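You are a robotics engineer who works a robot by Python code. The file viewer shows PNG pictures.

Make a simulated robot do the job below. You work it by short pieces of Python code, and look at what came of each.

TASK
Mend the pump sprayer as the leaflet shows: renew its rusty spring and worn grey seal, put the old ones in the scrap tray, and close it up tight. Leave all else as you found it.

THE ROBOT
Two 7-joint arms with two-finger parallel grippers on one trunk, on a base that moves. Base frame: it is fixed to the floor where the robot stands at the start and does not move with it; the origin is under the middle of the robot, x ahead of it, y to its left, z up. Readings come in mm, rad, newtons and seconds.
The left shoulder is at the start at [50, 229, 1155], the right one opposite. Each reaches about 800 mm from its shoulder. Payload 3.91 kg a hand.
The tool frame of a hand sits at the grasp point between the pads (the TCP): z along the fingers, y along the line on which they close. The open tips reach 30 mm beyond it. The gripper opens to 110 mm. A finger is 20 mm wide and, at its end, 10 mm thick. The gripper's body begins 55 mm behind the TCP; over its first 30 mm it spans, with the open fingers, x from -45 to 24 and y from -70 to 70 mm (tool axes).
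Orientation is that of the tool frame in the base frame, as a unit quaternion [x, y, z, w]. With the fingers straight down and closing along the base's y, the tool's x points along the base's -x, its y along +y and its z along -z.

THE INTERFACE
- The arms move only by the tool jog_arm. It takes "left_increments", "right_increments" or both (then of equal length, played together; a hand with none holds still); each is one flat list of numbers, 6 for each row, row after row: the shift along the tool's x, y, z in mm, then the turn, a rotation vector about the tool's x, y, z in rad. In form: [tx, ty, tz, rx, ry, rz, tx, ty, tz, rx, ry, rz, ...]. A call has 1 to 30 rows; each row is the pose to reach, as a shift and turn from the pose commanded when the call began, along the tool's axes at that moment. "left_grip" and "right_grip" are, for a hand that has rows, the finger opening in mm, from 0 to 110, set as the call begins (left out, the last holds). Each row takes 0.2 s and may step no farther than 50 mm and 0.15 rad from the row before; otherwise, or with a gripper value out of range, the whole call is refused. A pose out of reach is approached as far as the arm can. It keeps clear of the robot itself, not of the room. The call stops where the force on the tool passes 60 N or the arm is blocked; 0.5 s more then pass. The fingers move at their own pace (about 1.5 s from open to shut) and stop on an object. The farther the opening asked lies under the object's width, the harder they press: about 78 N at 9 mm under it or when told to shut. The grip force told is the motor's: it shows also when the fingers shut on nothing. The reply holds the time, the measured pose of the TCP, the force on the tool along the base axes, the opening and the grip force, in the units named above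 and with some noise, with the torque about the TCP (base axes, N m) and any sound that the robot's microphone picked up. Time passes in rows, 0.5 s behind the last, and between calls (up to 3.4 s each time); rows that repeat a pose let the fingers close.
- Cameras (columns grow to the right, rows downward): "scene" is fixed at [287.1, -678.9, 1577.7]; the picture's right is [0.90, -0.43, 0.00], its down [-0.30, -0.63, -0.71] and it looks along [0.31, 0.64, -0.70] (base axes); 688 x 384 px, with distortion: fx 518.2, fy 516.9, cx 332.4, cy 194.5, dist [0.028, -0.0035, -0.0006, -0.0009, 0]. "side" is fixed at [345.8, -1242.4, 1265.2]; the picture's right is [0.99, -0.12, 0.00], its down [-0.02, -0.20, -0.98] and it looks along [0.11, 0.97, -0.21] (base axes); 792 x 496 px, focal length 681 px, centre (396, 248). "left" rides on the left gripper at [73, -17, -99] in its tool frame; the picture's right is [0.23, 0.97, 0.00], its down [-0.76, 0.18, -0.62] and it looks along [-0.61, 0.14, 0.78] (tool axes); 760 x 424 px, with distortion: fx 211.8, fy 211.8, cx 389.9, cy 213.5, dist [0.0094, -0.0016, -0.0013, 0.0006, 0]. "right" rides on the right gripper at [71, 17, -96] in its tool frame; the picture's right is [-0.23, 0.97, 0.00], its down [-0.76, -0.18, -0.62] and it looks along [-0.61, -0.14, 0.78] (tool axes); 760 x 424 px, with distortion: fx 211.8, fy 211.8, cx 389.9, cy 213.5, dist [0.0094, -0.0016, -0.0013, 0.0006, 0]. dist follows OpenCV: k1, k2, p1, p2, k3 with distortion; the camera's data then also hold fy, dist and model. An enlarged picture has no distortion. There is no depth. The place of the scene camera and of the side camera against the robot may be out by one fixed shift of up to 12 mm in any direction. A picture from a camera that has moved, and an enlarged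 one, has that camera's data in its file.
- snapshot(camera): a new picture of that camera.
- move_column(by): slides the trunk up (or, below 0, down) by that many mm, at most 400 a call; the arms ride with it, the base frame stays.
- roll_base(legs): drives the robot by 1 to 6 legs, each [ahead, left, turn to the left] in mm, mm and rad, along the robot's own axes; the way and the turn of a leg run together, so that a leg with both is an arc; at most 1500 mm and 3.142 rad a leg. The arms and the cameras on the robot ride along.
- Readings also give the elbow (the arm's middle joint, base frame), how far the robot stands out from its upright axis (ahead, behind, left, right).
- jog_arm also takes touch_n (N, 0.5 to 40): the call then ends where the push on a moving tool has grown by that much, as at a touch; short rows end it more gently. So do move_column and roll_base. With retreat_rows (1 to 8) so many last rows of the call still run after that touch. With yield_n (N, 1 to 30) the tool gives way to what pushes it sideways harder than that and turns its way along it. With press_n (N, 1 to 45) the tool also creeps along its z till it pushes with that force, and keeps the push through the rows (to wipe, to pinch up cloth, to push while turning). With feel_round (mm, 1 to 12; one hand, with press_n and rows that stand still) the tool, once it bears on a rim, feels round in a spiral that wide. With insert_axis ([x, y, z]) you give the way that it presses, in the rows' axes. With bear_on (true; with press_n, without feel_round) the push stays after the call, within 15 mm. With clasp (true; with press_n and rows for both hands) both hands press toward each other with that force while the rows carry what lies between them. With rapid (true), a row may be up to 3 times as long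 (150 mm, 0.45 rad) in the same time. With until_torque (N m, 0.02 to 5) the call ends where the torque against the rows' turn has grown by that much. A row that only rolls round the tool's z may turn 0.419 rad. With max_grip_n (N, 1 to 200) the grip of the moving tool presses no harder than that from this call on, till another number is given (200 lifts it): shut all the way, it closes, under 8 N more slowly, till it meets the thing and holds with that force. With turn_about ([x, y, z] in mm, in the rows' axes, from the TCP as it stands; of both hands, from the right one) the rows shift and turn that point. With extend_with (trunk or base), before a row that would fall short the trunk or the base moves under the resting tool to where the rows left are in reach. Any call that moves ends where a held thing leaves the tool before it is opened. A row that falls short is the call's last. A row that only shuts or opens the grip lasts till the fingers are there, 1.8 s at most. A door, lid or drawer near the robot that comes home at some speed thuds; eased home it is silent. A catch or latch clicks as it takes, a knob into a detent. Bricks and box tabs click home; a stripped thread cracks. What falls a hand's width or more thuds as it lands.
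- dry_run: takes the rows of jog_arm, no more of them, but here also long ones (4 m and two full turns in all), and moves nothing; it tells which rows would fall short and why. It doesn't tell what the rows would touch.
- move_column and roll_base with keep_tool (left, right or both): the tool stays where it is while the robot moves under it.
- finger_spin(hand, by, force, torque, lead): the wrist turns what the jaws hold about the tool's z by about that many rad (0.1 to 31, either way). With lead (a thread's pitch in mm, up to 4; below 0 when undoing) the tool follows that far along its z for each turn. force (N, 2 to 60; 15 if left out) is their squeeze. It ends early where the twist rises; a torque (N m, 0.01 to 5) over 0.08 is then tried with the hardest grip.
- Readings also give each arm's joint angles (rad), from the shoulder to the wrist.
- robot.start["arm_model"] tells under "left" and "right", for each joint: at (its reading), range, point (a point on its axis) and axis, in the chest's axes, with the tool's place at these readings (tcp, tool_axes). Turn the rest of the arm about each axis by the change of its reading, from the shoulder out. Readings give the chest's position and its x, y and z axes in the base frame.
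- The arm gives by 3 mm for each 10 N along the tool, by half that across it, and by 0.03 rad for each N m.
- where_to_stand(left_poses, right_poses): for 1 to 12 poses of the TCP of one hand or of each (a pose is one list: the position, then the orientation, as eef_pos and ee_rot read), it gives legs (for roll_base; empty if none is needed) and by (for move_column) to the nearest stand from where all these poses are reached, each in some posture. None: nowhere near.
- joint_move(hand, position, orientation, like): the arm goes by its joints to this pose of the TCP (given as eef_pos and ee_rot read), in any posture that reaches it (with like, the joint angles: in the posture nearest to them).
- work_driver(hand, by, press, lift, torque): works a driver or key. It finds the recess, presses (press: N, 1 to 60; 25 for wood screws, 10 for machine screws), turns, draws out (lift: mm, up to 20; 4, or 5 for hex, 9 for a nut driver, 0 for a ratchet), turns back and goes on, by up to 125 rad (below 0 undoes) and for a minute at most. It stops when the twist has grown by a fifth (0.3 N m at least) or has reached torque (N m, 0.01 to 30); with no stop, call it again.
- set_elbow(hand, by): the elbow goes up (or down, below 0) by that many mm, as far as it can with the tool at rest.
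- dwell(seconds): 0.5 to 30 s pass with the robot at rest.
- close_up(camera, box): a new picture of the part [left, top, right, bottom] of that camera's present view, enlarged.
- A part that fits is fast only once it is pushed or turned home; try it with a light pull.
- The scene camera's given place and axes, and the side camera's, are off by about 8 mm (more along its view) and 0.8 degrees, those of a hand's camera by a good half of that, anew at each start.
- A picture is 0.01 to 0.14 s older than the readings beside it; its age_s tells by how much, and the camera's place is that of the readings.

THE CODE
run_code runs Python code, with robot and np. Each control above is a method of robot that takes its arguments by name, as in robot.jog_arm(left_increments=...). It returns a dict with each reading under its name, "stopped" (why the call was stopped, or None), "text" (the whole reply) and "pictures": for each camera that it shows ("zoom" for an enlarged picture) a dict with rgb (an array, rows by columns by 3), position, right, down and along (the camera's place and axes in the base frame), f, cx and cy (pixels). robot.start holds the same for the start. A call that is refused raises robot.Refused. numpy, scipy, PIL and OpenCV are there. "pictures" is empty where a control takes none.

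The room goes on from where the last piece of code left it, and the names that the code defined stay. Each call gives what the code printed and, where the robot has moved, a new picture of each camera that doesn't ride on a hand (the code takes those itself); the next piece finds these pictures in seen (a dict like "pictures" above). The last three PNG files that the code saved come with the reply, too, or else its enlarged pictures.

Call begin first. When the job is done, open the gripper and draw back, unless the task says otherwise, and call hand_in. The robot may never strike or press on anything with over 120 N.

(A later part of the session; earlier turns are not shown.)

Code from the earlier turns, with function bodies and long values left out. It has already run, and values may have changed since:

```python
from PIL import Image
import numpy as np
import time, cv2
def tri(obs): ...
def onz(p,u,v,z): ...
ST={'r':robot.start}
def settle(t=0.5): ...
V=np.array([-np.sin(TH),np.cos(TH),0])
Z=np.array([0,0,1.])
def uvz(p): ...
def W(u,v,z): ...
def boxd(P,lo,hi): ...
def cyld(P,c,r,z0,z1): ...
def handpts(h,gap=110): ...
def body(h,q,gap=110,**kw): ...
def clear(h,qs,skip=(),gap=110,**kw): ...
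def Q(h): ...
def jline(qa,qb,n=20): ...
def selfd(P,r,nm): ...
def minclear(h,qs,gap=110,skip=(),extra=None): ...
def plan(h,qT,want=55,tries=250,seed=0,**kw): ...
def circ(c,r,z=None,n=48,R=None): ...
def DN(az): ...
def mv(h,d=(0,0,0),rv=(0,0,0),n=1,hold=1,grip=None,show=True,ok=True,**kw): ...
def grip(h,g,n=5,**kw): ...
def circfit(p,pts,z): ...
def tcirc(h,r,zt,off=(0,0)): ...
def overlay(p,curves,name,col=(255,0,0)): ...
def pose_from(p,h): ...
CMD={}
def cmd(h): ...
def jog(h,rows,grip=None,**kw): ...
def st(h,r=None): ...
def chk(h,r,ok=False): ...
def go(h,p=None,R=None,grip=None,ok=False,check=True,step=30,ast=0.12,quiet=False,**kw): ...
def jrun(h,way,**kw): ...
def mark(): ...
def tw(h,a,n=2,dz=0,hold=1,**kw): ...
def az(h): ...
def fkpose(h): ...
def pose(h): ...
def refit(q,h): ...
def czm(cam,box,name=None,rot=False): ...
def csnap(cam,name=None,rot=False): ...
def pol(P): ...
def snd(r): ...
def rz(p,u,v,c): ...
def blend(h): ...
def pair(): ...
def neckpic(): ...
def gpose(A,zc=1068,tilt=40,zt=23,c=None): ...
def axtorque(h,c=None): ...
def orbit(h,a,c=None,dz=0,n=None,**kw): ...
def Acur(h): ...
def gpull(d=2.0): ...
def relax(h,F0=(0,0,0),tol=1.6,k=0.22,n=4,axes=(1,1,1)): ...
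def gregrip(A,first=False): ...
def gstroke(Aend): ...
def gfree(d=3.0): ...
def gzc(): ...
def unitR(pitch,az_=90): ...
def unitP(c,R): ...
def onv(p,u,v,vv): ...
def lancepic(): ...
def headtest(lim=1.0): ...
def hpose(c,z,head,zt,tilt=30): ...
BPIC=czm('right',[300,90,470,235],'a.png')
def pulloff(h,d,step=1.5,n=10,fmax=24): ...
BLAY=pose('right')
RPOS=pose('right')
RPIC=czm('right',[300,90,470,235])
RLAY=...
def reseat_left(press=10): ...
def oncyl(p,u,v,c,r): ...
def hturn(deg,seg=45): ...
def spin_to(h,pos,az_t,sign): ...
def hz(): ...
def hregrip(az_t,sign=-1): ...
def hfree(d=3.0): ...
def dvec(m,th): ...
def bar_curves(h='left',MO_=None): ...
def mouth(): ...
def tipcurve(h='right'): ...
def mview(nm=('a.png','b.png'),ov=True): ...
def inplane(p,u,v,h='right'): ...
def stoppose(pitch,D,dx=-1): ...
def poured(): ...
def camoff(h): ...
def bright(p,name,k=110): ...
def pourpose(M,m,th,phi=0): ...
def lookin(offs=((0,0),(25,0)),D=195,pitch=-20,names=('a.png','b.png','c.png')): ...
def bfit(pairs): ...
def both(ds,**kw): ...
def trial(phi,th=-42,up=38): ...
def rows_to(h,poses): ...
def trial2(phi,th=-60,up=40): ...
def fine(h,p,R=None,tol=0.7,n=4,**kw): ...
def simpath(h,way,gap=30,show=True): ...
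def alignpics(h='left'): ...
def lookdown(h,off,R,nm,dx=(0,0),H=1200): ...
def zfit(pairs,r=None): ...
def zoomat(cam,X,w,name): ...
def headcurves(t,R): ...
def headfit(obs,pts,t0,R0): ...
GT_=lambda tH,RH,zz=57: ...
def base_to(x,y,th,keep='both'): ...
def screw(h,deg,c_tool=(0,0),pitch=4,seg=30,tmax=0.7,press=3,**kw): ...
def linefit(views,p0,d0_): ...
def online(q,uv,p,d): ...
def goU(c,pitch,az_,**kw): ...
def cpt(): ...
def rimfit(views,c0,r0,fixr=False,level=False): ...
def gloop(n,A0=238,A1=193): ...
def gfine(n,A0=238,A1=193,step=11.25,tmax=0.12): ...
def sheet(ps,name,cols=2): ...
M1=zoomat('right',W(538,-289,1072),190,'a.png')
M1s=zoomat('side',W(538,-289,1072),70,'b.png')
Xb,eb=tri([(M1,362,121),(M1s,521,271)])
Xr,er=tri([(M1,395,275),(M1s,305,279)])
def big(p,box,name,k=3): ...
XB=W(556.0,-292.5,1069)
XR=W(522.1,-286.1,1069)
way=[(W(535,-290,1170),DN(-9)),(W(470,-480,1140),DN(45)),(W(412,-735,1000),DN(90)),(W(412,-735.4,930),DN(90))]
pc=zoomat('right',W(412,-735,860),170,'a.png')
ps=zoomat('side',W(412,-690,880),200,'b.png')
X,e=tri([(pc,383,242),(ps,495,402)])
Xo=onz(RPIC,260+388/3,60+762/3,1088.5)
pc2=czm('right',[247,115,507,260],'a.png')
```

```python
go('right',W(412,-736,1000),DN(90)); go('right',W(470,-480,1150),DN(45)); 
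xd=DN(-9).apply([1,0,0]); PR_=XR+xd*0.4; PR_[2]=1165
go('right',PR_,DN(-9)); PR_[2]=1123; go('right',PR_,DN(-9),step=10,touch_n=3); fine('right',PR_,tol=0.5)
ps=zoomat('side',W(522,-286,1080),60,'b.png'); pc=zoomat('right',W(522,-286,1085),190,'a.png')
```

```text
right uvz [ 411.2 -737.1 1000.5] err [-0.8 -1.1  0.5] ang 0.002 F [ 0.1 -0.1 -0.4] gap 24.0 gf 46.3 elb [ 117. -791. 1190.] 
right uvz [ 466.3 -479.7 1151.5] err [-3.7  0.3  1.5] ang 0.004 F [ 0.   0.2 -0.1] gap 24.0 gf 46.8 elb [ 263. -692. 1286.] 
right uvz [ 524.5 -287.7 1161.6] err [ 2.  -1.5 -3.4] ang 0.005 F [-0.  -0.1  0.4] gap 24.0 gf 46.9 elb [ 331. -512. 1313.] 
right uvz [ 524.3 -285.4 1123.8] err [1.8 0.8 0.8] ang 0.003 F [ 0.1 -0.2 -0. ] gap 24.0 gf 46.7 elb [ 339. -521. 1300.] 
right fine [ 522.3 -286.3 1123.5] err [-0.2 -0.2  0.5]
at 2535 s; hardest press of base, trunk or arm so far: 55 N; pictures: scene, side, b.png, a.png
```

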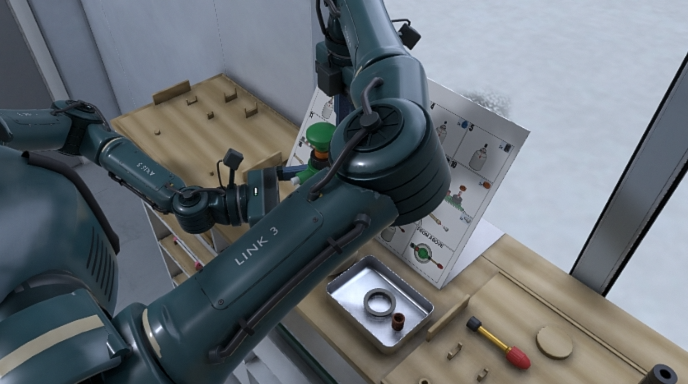

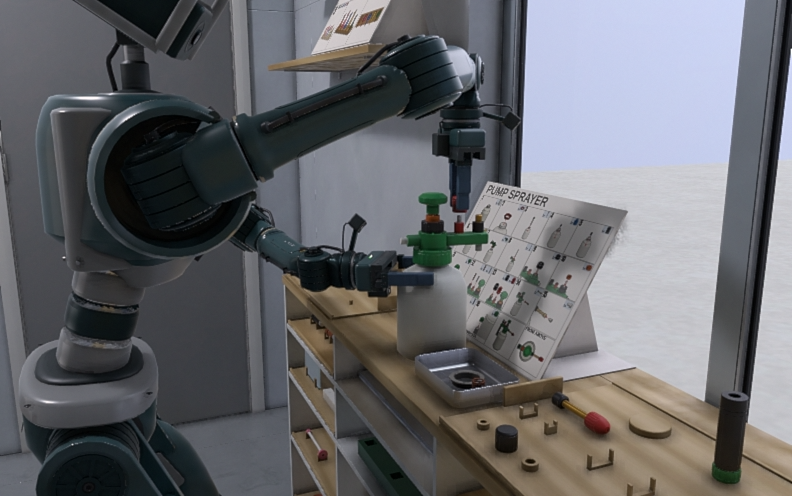

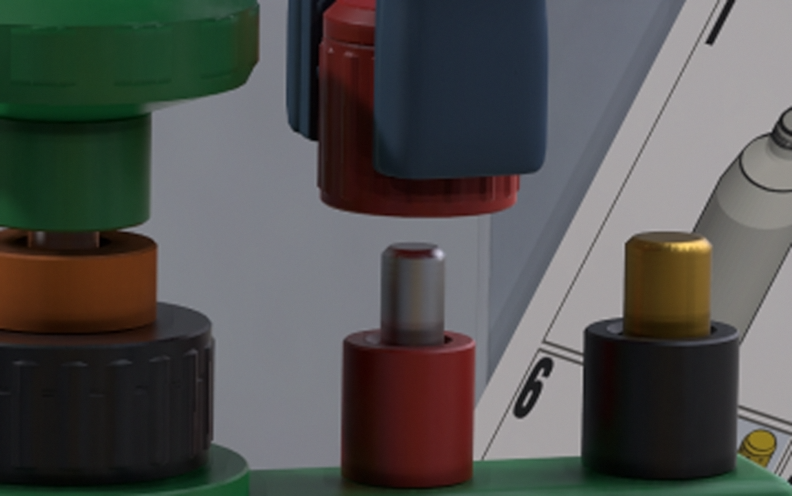

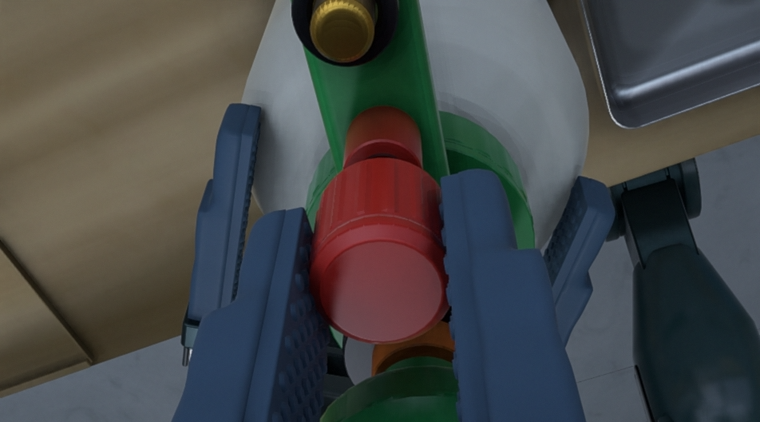

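```python
sr=np.array(ps['right']); sr[2]=0; sr/=np.linalg.norm(sr)
PR_=pose('right')[0]-sr*0.9; PR_[2]=1110
CMD.pop('right',None); mv('right',PR_-pose('right')[0],n=5,touch_n=2.5); settle(); fine('right',PR_,tol=0.5); st('right')
ps=zoomat('side',W(522,-286,1075),60,'b.png'); pc=zoomat('right',W(522,-286,1075),150,'a.png')
```

```text
right uvz [ 521.4 -285.4 1108.9] F [-0.6 -1.   0.4] T [-0.03 -0.01  0.02] gap 24.0 gf 46.9 
right fine [ 520.9 -287.1 1109.9] err [-0.6 -1.1 -0.1]
right uvz [ 520.9 -287.1 1109.9] F [ 0.   0.1 -0. ] T [-0.   -0.01 -0.04] gap 24.0 gf 46.2
at 2541 s; hardest press of base, trunk or arm so far: 55 N; pictures: scene, side, b.png, a.png
```

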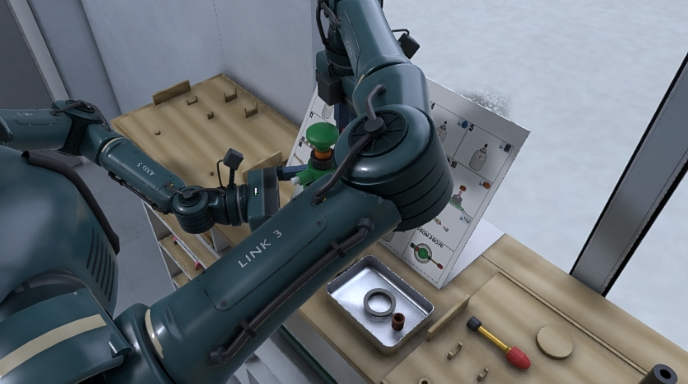

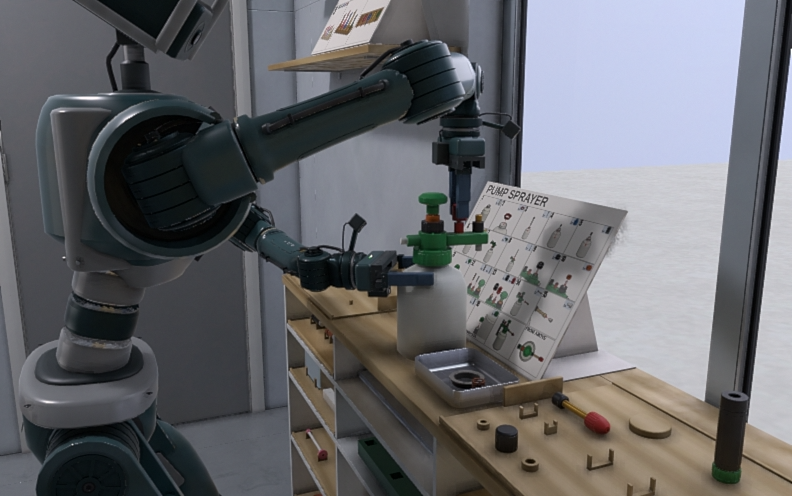

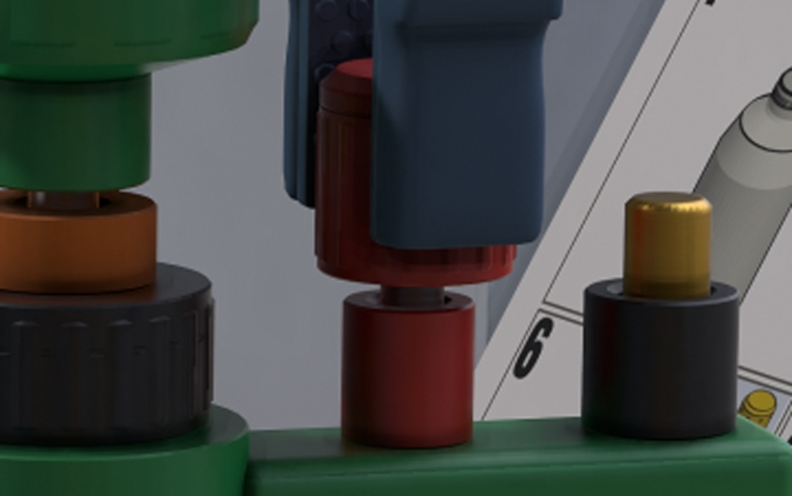

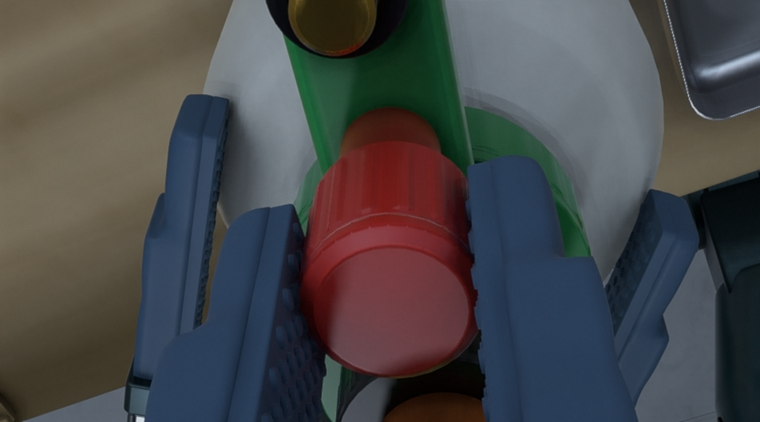

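```python
def pushon(h,d,step=1.5,n=14,fmax=16,k=0.15,off=np.zeros(3)):
    "push along d from the commanded pose in small steps, yielding sideways"
    d=np.asarray(d,float); t,R=cmd(h)
    for i in range(n):
        F=np.array(ST['r'].get(h+'_mean force',ST['r'][h+'_force'])); Fl=F-(F@d)*d
        c=np.clip(Fl*k,-0.7,0.7) if np.linalg.norm(Fl)>1.0 else 0*F
        dd=R.inv().apply(d*step+c+(off if i==0 else 0)); r=jog(h,[[*dd,0,0,0]]*2); snd(r); heard=[k_ for k_ in r if 'heard' in k_]
        r2=settle(); snd(r2); heard+=[k_ for k_ in r2 if 'heard' in k_]; st(h)
        f=-np.array(ST['r'][h+'_mean force'])@d
        if heard: return 'click'
        if f>fmax: return 'force'
    return 'end'
CMD.pop('right',None)
print(pushon('right',-Z,n=12,fmax=10,off=-sr*0.6+V*0.3))
ps=zoomat('side',W(522,-286,1075),60,'b.png'); st('left')
```

```text
right uvz [ 521.7 -287.6 1108. ] F [-0.1  0.1 -0.5] T [-0.03  0.01 -0.03] gap 24.0 gf 46.8 
right uvz [ 521.  -286.7 1106.5] F [ 0.1 -0.2 -0.2] T [0.   0.   0.01] gap 24.0 gf 46.4 
right uvz [ 521.4 -286.3 1105.3] F [0.3 0.1 0.2] T [-0.02 -0.03  0.01] gap 24.0 gf 46.4 
right uvz [ 521.5 -286.2 1104.9] F [ 0.1 -0.  -0.1] T [ 0.04 -0.    0.01] gap 24.0 gf 47.5 
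right uvz [ 521.9 -286.5 1102.8] F [-0.1 -0.4 -0.2] T [-0.01  0.01  0.04] gap 24.0 gf 46.2 
right uvz [ 521.6 -285.8 1099.4] F [-0.2  0.   0.4] T [ 0.02  0.01 -0.05] gap 24.0 gf 46.7 
right uvz [ 520.7 -286.2 1098.2] F [0.4 0.3 0.2] T [ 0.02 -0.01  0.  ] gap 24.0 gf 46.8 
right uvz [ 521.  -285.6 1096.8] F [ 1.4 -0.2  0.1] T [-0.   -0.04 -0.04] gap 24.0 gf 46.8 
  >> heard snap
right uvz [ 522.  -284.8 1096.7] F [-0.1 -0.5  3. ] T [-0.01  0.01 -0.03] gap 24.0 gf 46.7 
click
left uvz [ 463.  -267.1  987.4] F [0.4 0.3 9. ] T [-0.06 -0.07  0.01] gap 102.1 gf 62.5
at 2550 s; hardest press of base, trunk or arm so far: 55 N; pictures: scene, side, b.png
```

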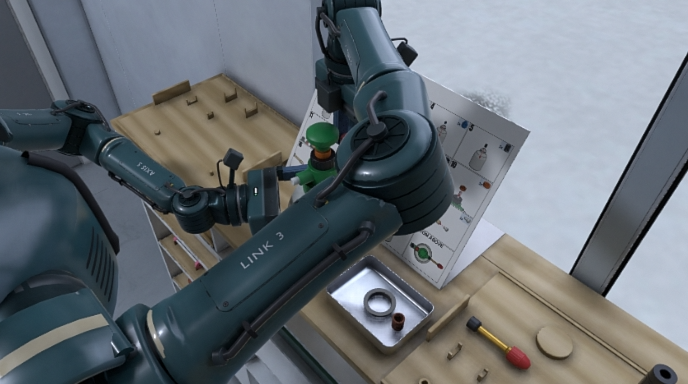

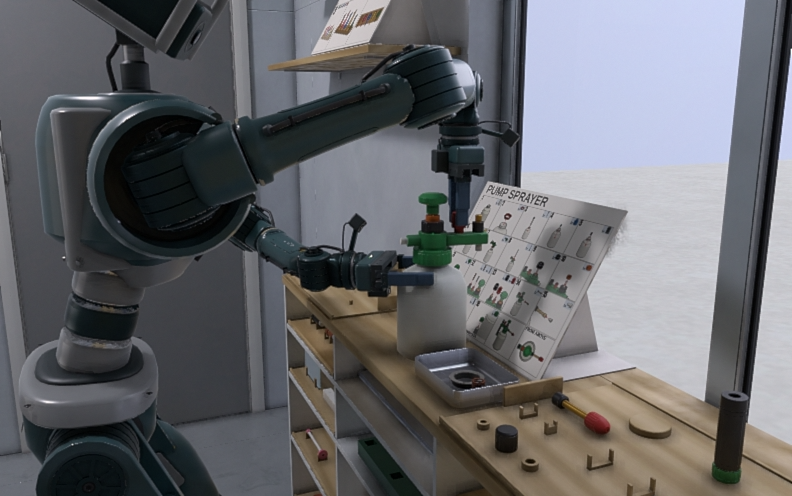

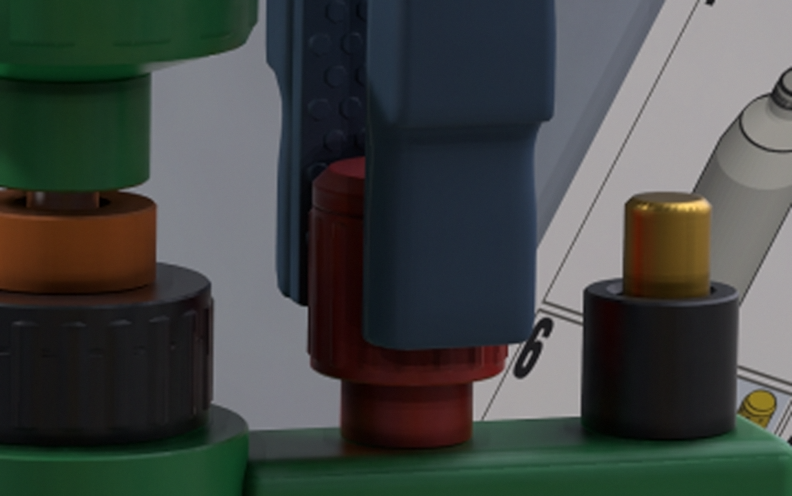

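```python
def tug(h,d,step=1.0,n=8,f=2.2):
    d=np.asarray(d,float); t,R=cmd(h); p0=pose(h)[0]
    for i in range(n):
        r=jog(h,[[*R.inv().apply(d*step),0,0,0]]*2); snd(r); snd(settle()); F=-np.array(ST['r'][h+'_mean force'])@d
        print('   pull',round(F,1),'moved',round((pose(h)[0]-p0)@d,1))
        if F>f: 
            jog(h,[[*R.inv().apply(-d*step*1.5),0,0,0]]*2); settle(); return True
    return False
print(pushon('right',-Z,n=2,fmax=6))
print('held',tug('right',Z)); st('right')
grip('right',38,n=4); CMD.pop('right',None)
mv('right',Z*65,n=5,touch_n=4)
ps=zoomat('side',W(530,-286,1075),70,'b.png')
```

```text
right uvz [ 521.8 -284.9 1096.7] F [ 1.8 -0.8  4.7] T [-0.01 -0.01  0.01] gap 24.0 gf 46.4 
right uvz [ 521.7 -285.  1096.7] F [ 1.7 -0.7 10.5] T [-0.04  0.03  0.01] gap 24.0 gf 47.2 
force
   pull -6.7 moved 0.0
   pull -4.8 moved 0.0
   pull -3.0 moved 0.0
   pull -1.5 moved 0.0
   pull 0.6 moved -0.2
   pull 5.9 moved 0.5
held True
right uvz [ 522.4 -286.3 1098.4] F [-0.4  0.   0.3] T [0.01 0.02 0.  ] gap 24.0 gf 46.3 
right uvz [ 522.4 -286.4 1098.4] F [-0.  -0.1 -0. ] T [0.01 0.03 0.  ] gap 37.8 gf 0.0 
right uvz [ 521.7 -286.5 1162.1] F [ 1.  -1.  -0.1] T [-0.    0.03  0.  ] gap 37.8 gf 0.0
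at 2563 s; hardest press of base, trunk or arm so far: 55 N; pictures: scene, side, b.png
```

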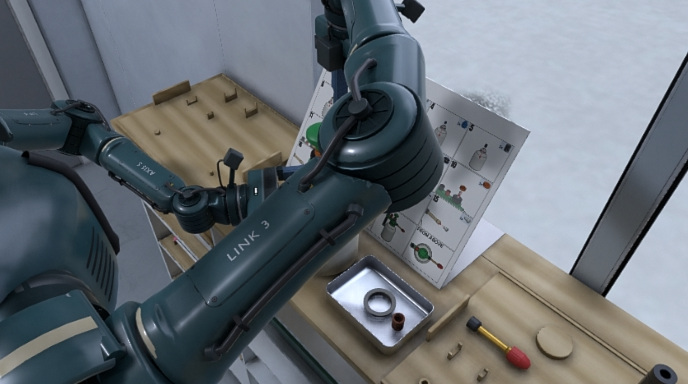

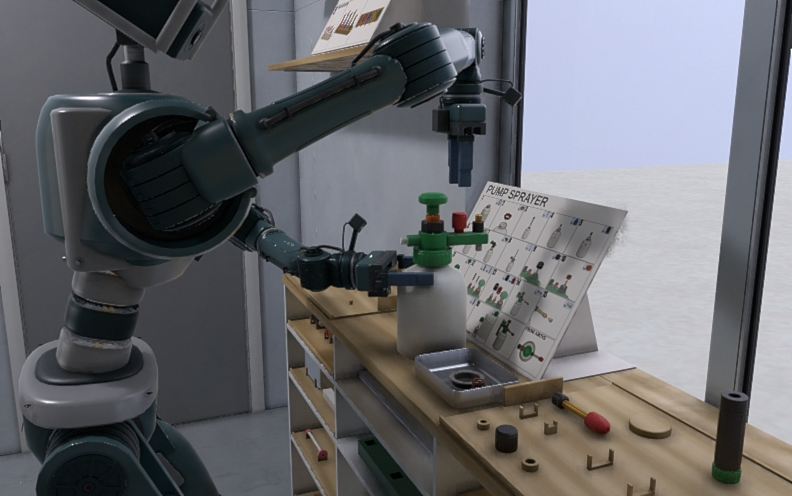

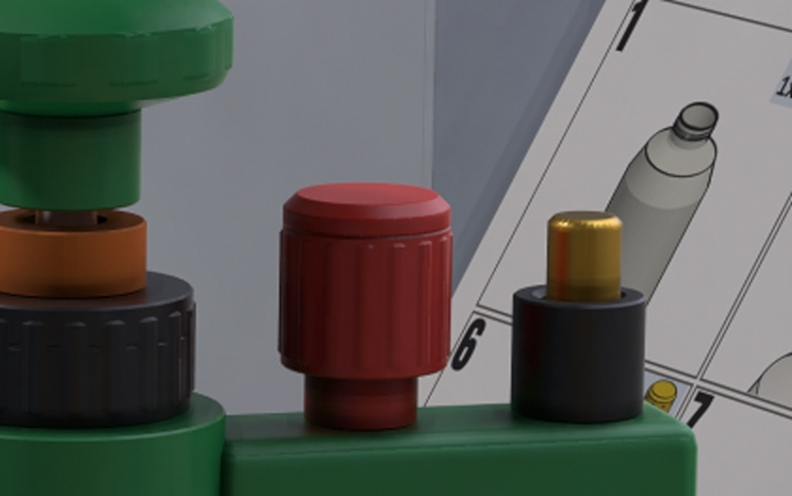

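```python
way=[(W(470,-480,1140),DN(45)),(W(412,-623,1000),DN(90)),(W(412,-623,925),DN(90))]
for p,R in way: go('right',p,R,grip=42)
pc=zoomat('right',W(412,-623,860),170,'a.png')
go('right',BLAY[0]+Z*15,DN(90),step=10); go('right',BLAY[0],DN(90),step=5,touch_n=4); fine('right',BLAY[0])
pc2=czm('right',[247,115,507,260],'b.png')
```

```text
right uvz [ 469.6 -480.7 1139.7] err [-0.4 -0.7 -0.3] ang 0.003 F [-0.2 -0.1  0.4] gap 42.1 gf 0.1 elb [ 266. -693. 1276.] 
right uvz [ 411.1 -624.1  997.9] err [-0.9 -1.1 -2.1] ang 0.0 F [-0.6 -0.  -0.3] gap 42.1 gf 0.0 elb [ 155. -779. 1200.] 
right uvz [ 412.2 -621.9  925.2] err [0.2 1.1 0.2] ang 0.002 F [ 0.2 -0.1  0.4] gap 42.1 gf 0.0 elb [ 164. -777. 1183.] 
right uvz [ 412.2 -620.8  897.8] err [0.2 2.1 0.4] ang 0.002 F [-0.3  0.1 -0. ] gap 42.1 gf 0.1 elb [ 166. -771. 1176.] 
right uvz [ 412.1 -623.   882.6] err [ 0.  -0.1  0.2] ang 0.0 F [ 0.1 -0.5  0. ] gap 42.1 gf 0.0 elb [ 173. -772. 1174.] 
right fine [ 412.1 -623.   882.6] err [ 0.  -0.1  0.2]
at 2573 s; hardest press of base, trunk or arm so far: 55 N; pictures: scene, side, a.png, b.png
```

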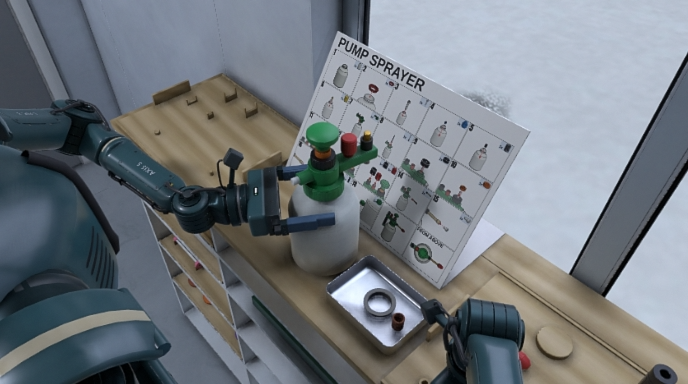

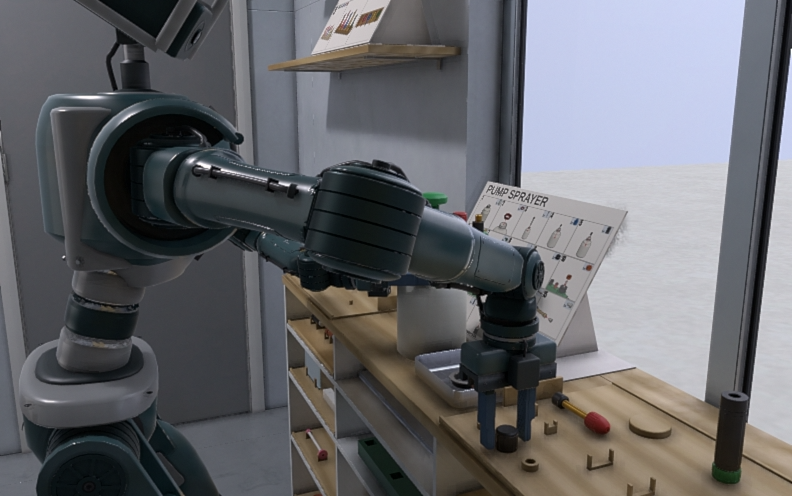

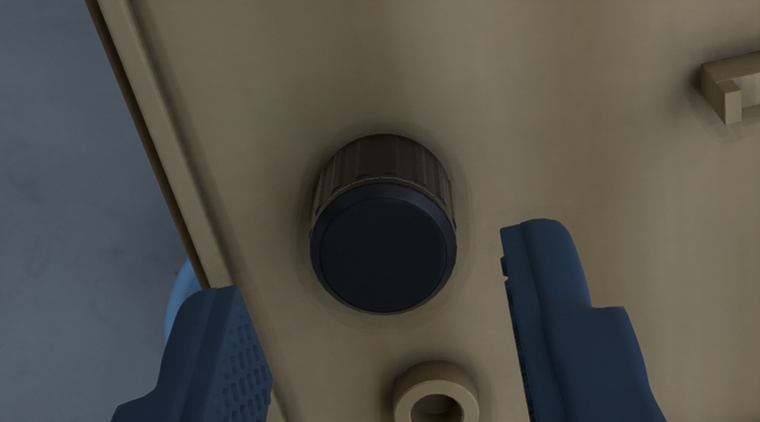

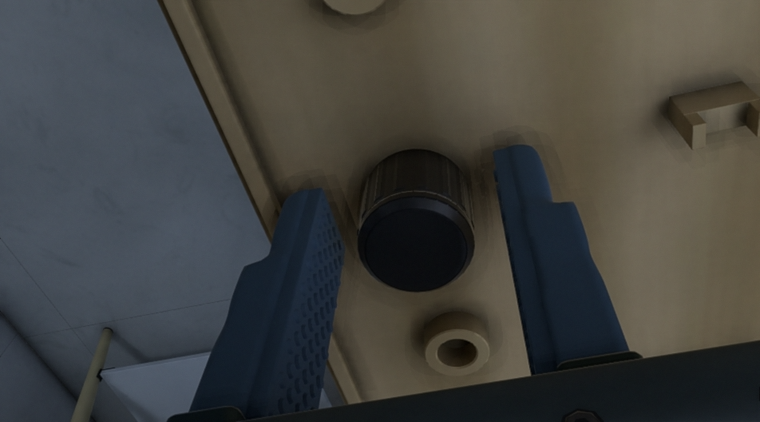

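```python
grip('right',21,n=6); settle()
pc2=czm('right',[247,115,507,260],'c.png'); t,R=pose('right')
o=R.inv().apply(onz(pc2,415,250,870.3)-t); print('cap in tool',o)
go('right',W(412,-623,1000),DN(90)); go('right',W(480,-480,1150),DN(45)); 
PB_=XB-DN(-9).apply([o[0],0,0])-sr*0.6+V*0.3; PB_[2]=1165
go('right',PB_,DN(-9)); PB_[2]=1123; go('right',PB_,DN(-9),step=10,touch_n=3); fine('right',PB_,tol=0.5)
ps=zoomat('side',W(550,-292,1080),60,'b.png'); pc=zoomat('right',W(556,-292,1085),170,'a.png')
```

```text
right uvz [ 412.4 -621.6  883. ] F [ 0.  -0.   1.2] T [-0.03 -0.02 -0.01] gap 26.8 gf 46.9 
cap in tool [-4.21029739 -0.71851896 12.68503577]
right uvz [ 413.5 -624.3 1000.6] err [ 1.5 -1.3  0.6] ang 0.002 F [-0.2  0.   0.2] gap 26.8 gf 46.7 elb [ 154. -780. 1195.] 
right uvz [ 480.7 -479.6 1147. ] err [ 0.7  0.4 -3. ] ang 0.003 F [ 0.1 -0.  -0.3] gap 26.8 gf 46.6 elb [ 277. -686. 1268.] 
right uvz [ 558.  -293.7 1169. ] err [-1.7 -1.   4. ] ang 0.008 F [-0.2 -0.2  0. ] gap 26.8 gf 46.7 elb [ 341. -494. 1291.] 
right uvz [ 559.5 -292.3 1121.8] err [-0.1  0.4 -1.2] ang 0.006 F [ 0.3 -0.1  0.4] gap 26.8 gf 46.6 elb [ 350. -502. 1274.] 
right fine [ 559.4 -292.1 1123. ] err [-0.2  0.5  0. ]
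at 2587 s; hardest press of base, trunk or arm so far: 55 N; pictures: scene, side, c.png, b.png, a.png
```

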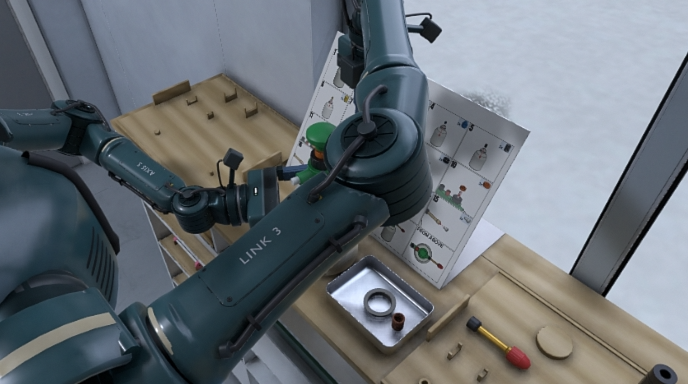

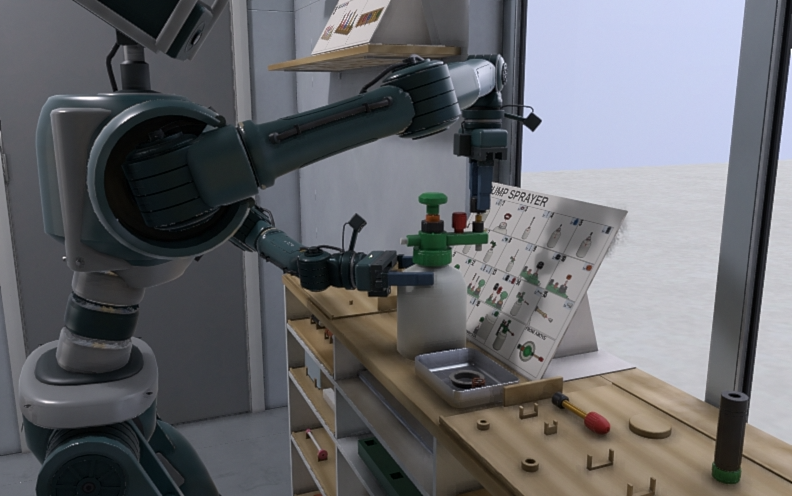

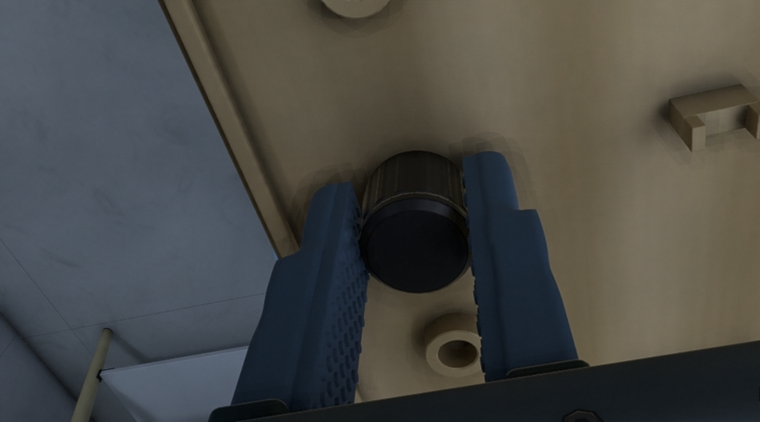

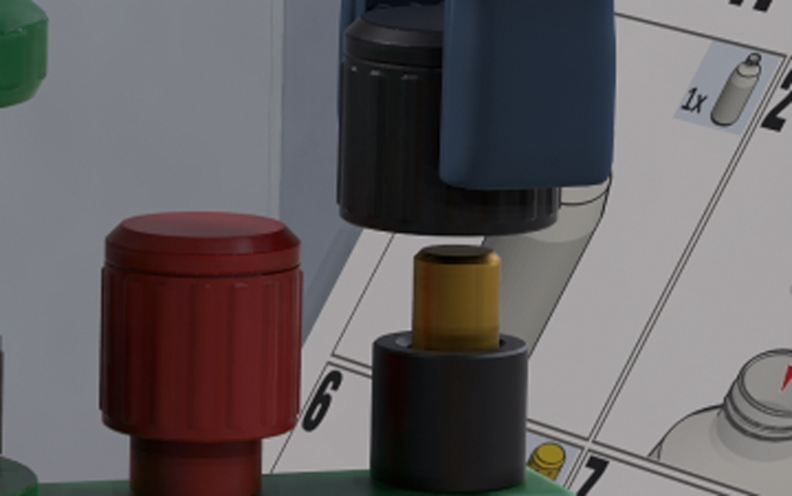

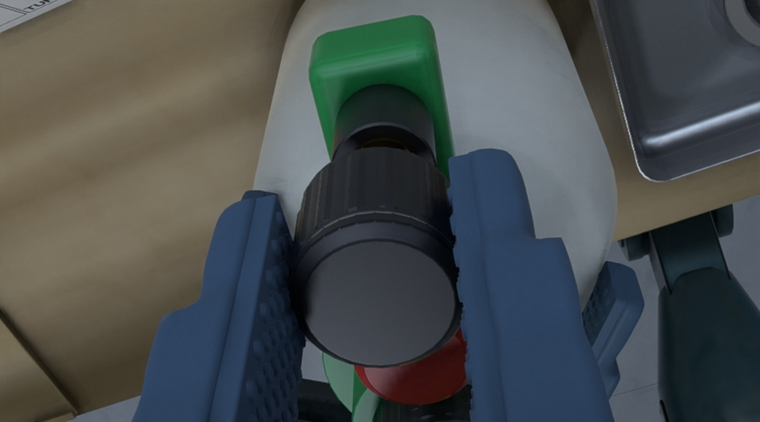

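```python
PB_=pose('right')[0]+sr*0.3; PB_[2]=1110
CMD.pop('right',None); mv('right',PB_-pose('right')[0],n=5,touch_n=2.5); settle(); fine('right',PB_,tol=0.5); st('right')
CMD.pop('right',None)
print(pushon('right',-Z,n=13,fmax=10))
ps=zoomat('side',W(550,-292,1075),60,'b.png'); st('left')
```

```text
right uvz [ 560.7 -291.5 1112. ] F [0.7 0.7 0. ] T [-0.    0.03 -0.02] gap 26.8 gf 46.5 
right fine [ 559.3 -292.1 1109.7] err [-0.3  0.1 -0.3]
right uvz [ 559.3 -292.1 1109.7] F [0.  0.6 0.1] T [-0.02 -0.01  0.  ] gap 26.8 gf 46.6 
right uvz [ 558.9 -293.1 1106.9] F [ 0.1  0.2 -0.2] T [-0.03  0.01 -0.02] gap 26.8 gf 46.5 
right uvz [ 558.2 -292.4 1107. ] F [-0.  -0.  -0.2] T [ 0.03  0.01 -0.02] gap 26.8 gf 46.7 
right uvz [ 559.1 -292.6 1104.7] F [ 0.2 -0.   0.4] T [ 0.01 -0.   -0.03] gap 26.8 gf 46.7 
right uvz [ 559.8 -291.5 1103.3] F [-0.3 -1.3 -0.2] T [-0.04  0.01  0.01] gap 26.8 gf 47.2 
right uvz [ 558.8 -292.2 1102.5] F [-0.2 -2.   0.6] T [-0.06 -0.03  0.02] gap 26.8 gf 46.9 
right uvz [ 559.5 -293.  1099.5] F [0.5 0.3 0.4] T [0.   0.01 0.04] gap 26.8 gf 46.7 
right uvz [ 558.2 -292.4 1098.4] F [0.3 0.2 0.1] T [ 0.   -0.03  0.  ] gap 26.8 gf 46.8 
  >> heard snap
right uvz [ 558.6 -292.3 1098.3] F [-1.9  0.9  3.3] T [-0.08 -0.06  0.  ] gap 26.8 gf 46.6 
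click
left uvz [ 463.2 -266.9  987.7] F [ 1.1 -0.7  8.8] T [-0.09 -0.06  0.05] gap 101.9 gf 76.3
at 2601 s; hardest press of base, trunk or arm so far: 55 N; pictures: scene, side, b.png
```

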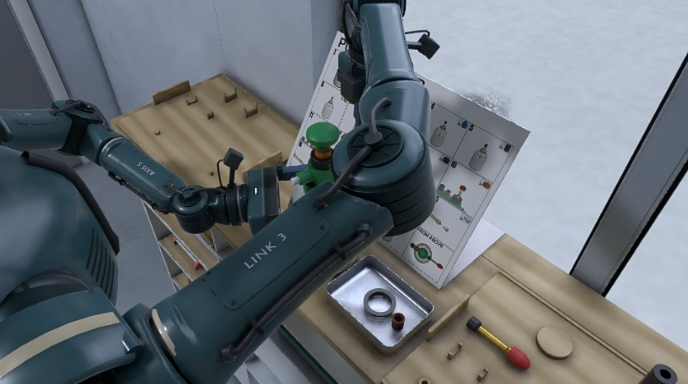

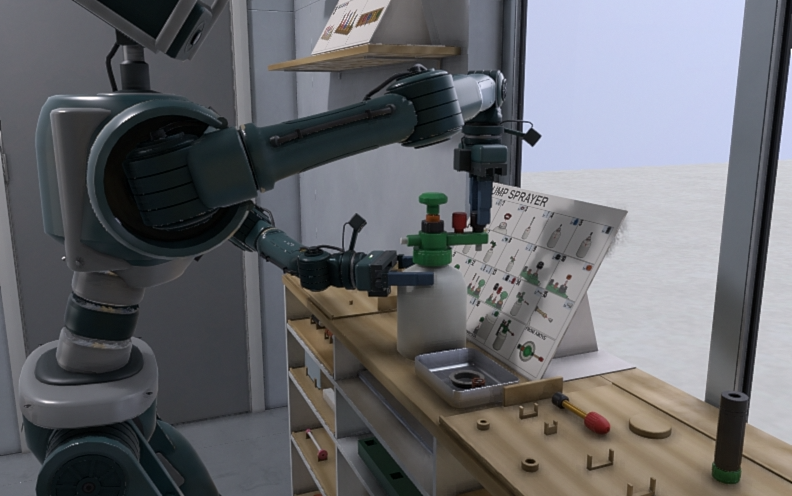

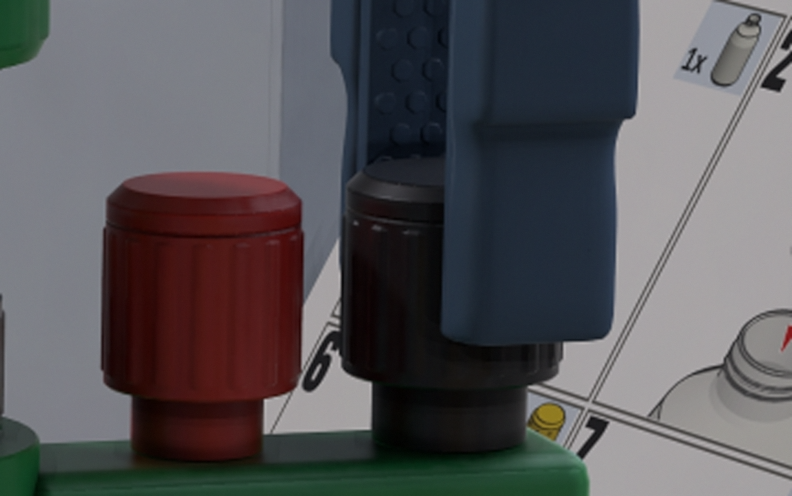

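```python
print(pushon('right',-Z,n=2,fmax=6))
jog('right',[[0,0,-2.0,0,0,0]]*2); settle(); st('right')
grip('right',42,n=4); CMD.pop('right',None)
mv('right',Z*35,n=4,touch_n=4)
go('right',W(522.5,-286,1133),DN(-9),grip=6); grip('right',6,n=3)
go('right',W(522.5,-286,1119),DN(-9),step=4,touch_n=3,ok=True)
print(pushon('right',-Z,n=7,fmax=7,k=0))
CMD.pop('right',None); mv('right',Z*50,n=4)
ps=zoomat('side',W(530,-286,1075),70,'b.png')
```

```text
right uvz [ 558.3 -292.3 1098.3] F [0.5 0.1 5. ] T [-0.08 -0.02  0.  ] gap 26.8 gf 46.7 
right uvz [ 558.4 -292.4 1098.2] F [-0.5  1.   6.3] T [-0.09 -0.03 -0.02] gap 26.8 gf 46.8 
force
right uvz [ 558.2 -292.3 1098.3] F [0.7 0.4 3.1] T [-0.08 -0.07 -0.01] gap 26.8 gf 46.8 
right uvz [ 558.3 -293.  1096.6] F [0.4 0.3 0.9] T [ 0.04 -0.03 -0.01] gap 41.8 gf 0.0 
right uvz [ 559.8 -292.4 1131.5] F [-0.3  0.2 -0.2] T [-0.01  0.01  0.  ] gap 41.8 gf 0.2 
right uvz [ 524.8 -284.  1132.9] err [ 2.3  2.  -0.1] ang 0.003 F [-0.1  0.3  0.5] gap 5.7 gf 0.1 elb [ 345. -523. 1286.] 
right uvz [ 524.9 -284.  1132.8] F [-0.1 -0.  -0.1] T [-0.02  0.02  0.01] gap 5.7 gf 0.0 
right uvz [ 521.7 -288.2 1118.7] err [-0.8 -2.2 -0.3] ang 0.004 F [-0.2 -0.2 -0.1] gap 5.7 gf 0.0 elb [ 344. -527. 1280.] 
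right uvz [ 521.8 -286.9 1116.9] F [0. 0. 0.] T [-0.04  0.01  0.01] gap 5.7 gf 0.0 
right uvz [ 520.  -287.2 1116.3] F [ 0.1 -0.1  0.9] T [ 0.    0.   -0.03] gap 5.7 gf 0.0 
  >> heard snap
right uvz [ 520.1 -286.8 1116.3] F [-0.1 -0.9  5. ] T [-0.02  0.01 -0.02] gap 5.8 gf 0.5 
click
right uvz [ 519.3 -287.6 1163.7] F [ 0.6 -0.8  0.8] T [ 0.01 -0.02  0.  ] gap 5.7 gf 0.1
at 2615 s; hardest press of base, trunk or arm so far: 55 N; pictures: scene, side, b.png
```

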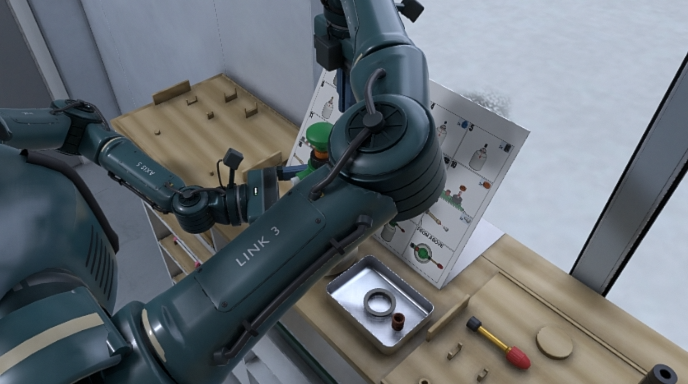

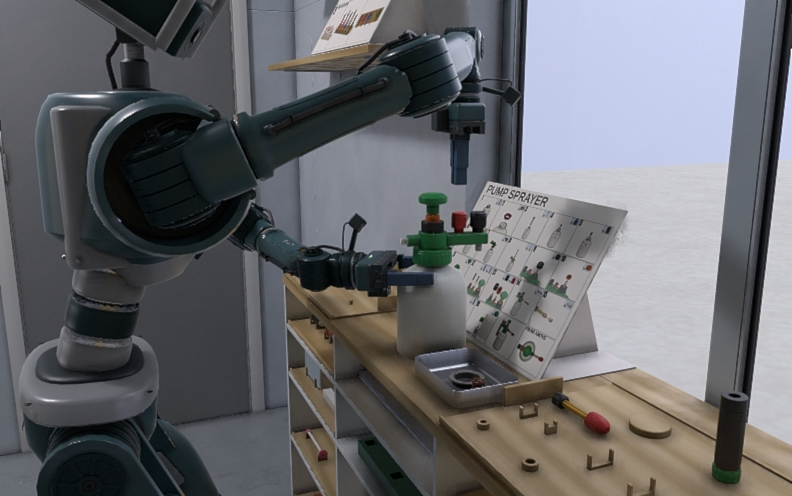

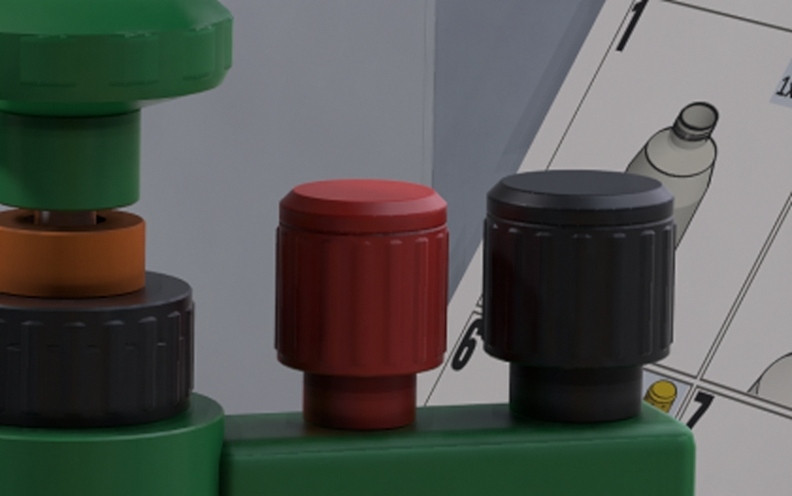

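```python
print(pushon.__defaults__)
go('right',W(556,-292.5,1135),DN(-9)); go('right',W(556,-292.5,1120),DN(-9),step=4,touch_n=3,ok=True); fine('right',W(556,-292.5,1120),tol=1.0,n=2)
print(pushon('right',-Z,n=7,fmax=8,k=0))
CMD.pop('right',None); mv('right',Z*55,n=4)
go('right',W(477,-277.5,1170),DN(-9)); go('right',W(477,-277.5,1155),DN(-9),step=4,touch_n=3,ok=True); fine('right',W(477,-277.5,1155),tol=1.0,n=2)
print(pushon('right',-Z,n=10,fmax=10,k=0))
ps=zoomat('side',W(490,-278,1090),80,'a.png')
CMD.pop('right',None); mv('right',Z*30,n=3)
ps=zoomat('side',W(490,-278,1090),80,'b.png')
```

```text
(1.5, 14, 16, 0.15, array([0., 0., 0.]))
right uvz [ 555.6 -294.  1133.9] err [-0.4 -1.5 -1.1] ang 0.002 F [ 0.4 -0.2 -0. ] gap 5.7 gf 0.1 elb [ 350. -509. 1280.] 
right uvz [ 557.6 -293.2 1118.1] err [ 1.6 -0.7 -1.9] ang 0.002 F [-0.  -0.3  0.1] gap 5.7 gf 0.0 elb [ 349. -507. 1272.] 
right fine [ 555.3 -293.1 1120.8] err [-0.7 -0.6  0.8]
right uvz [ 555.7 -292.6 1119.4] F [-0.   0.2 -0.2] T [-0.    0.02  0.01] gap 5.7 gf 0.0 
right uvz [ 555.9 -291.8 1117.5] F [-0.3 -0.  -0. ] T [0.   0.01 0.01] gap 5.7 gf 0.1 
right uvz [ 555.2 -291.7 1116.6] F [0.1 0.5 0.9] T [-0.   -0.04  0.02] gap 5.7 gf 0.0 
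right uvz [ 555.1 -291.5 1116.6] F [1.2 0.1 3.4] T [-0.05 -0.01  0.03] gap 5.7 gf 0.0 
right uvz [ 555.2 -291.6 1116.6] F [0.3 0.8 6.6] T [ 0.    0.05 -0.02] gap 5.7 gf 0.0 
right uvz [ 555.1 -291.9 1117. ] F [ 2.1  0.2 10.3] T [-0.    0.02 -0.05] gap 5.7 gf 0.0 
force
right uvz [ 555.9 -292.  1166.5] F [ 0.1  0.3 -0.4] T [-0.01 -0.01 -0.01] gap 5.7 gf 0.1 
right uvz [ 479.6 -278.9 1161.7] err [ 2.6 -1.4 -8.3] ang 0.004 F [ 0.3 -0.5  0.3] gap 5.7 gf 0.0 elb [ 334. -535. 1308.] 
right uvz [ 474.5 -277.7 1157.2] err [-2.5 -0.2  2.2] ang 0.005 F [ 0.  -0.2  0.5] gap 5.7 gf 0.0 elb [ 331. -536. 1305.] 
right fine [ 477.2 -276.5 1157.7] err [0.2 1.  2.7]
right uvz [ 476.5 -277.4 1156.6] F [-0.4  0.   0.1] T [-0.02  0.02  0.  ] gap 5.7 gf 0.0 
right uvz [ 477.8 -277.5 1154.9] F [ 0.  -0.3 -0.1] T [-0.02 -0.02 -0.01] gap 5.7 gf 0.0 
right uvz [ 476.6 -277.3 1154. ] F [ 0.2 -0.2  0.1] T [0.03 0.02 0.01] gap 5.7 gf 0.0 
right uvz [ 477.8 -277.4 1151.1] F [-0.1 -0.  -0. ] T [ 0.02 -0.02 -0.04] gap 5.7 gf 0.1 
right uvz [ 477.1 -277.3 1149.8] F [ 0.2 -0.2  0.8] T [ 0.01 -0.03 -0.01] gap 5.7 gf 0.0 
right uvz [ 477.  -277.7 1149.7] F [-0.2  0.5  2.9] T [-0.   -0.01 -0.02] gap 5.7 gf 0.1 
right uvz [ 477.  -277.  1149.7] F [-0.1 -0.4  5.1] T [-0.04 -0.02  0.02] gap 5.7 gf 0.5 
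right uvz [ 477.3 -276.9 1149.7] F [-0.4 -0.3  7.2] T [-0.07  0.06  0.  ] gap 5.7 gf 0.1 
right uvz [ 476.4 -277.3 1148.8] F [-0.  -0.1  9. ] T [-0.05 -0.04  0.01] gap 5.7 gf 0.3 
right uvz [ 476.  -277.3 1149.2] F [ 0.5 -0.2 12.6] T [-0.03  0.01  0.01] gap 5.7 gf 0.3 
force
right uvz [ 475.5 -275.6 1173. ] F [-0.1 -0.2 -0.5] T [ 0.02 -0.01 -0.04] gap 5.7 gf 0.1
at 2643 s; hardest press of base, trunk or arm so far: 55 N; pictures: scene, side, a.png, b.png
```

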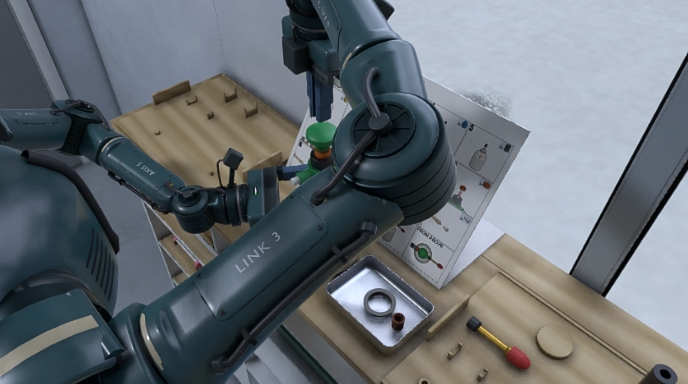

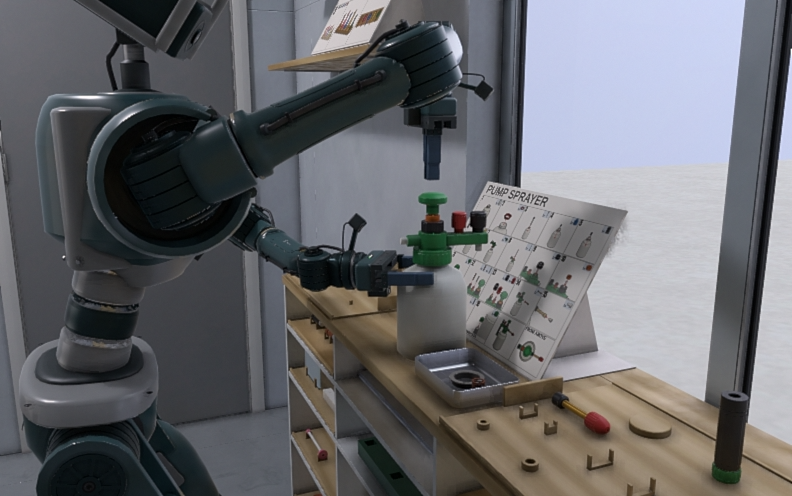

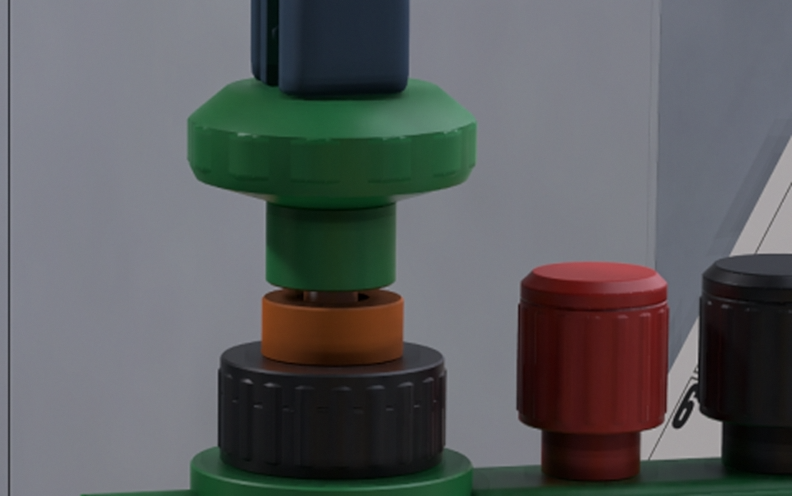

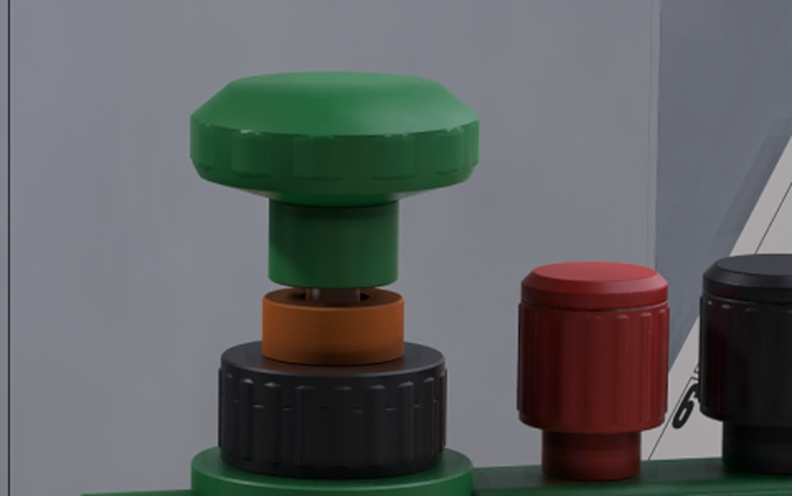

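```python
go('right',W(420,-268,1180),DN(-11),grip=50); go('right',W(405,-265,1100),DN(-11),step=15,touch_n=3)
Xs=W(424,-267.3,1040)
N1=zoomat('right',Xs,150,'a.png'); N2=zoomat('side',Xs,50,'b.png'); N3=zoomat('left',Xs,260,'c.png')
```

```text
right uvz [ 420.7 -267.  1173.4] err [ 0.7  1.  -6.6] ang 0.008 F [ 0.4 -0.3 -0. ] gap 50.2 gf 0.0 elb [ 324. -546. 1319.] 
right uvz [ 406.3 -266.1 1101.2] err [ 1.3 -1.1  1.2] ang 0.005 F [-0.4  0.1  0.1] gap 50.2 gf 0.0 elb [ 335. -555. 1290.]
at 2648 s; hardest press of base, trunk or arm so far: 55 N; pictures: scene, side, a.png, b.png, c.png
```

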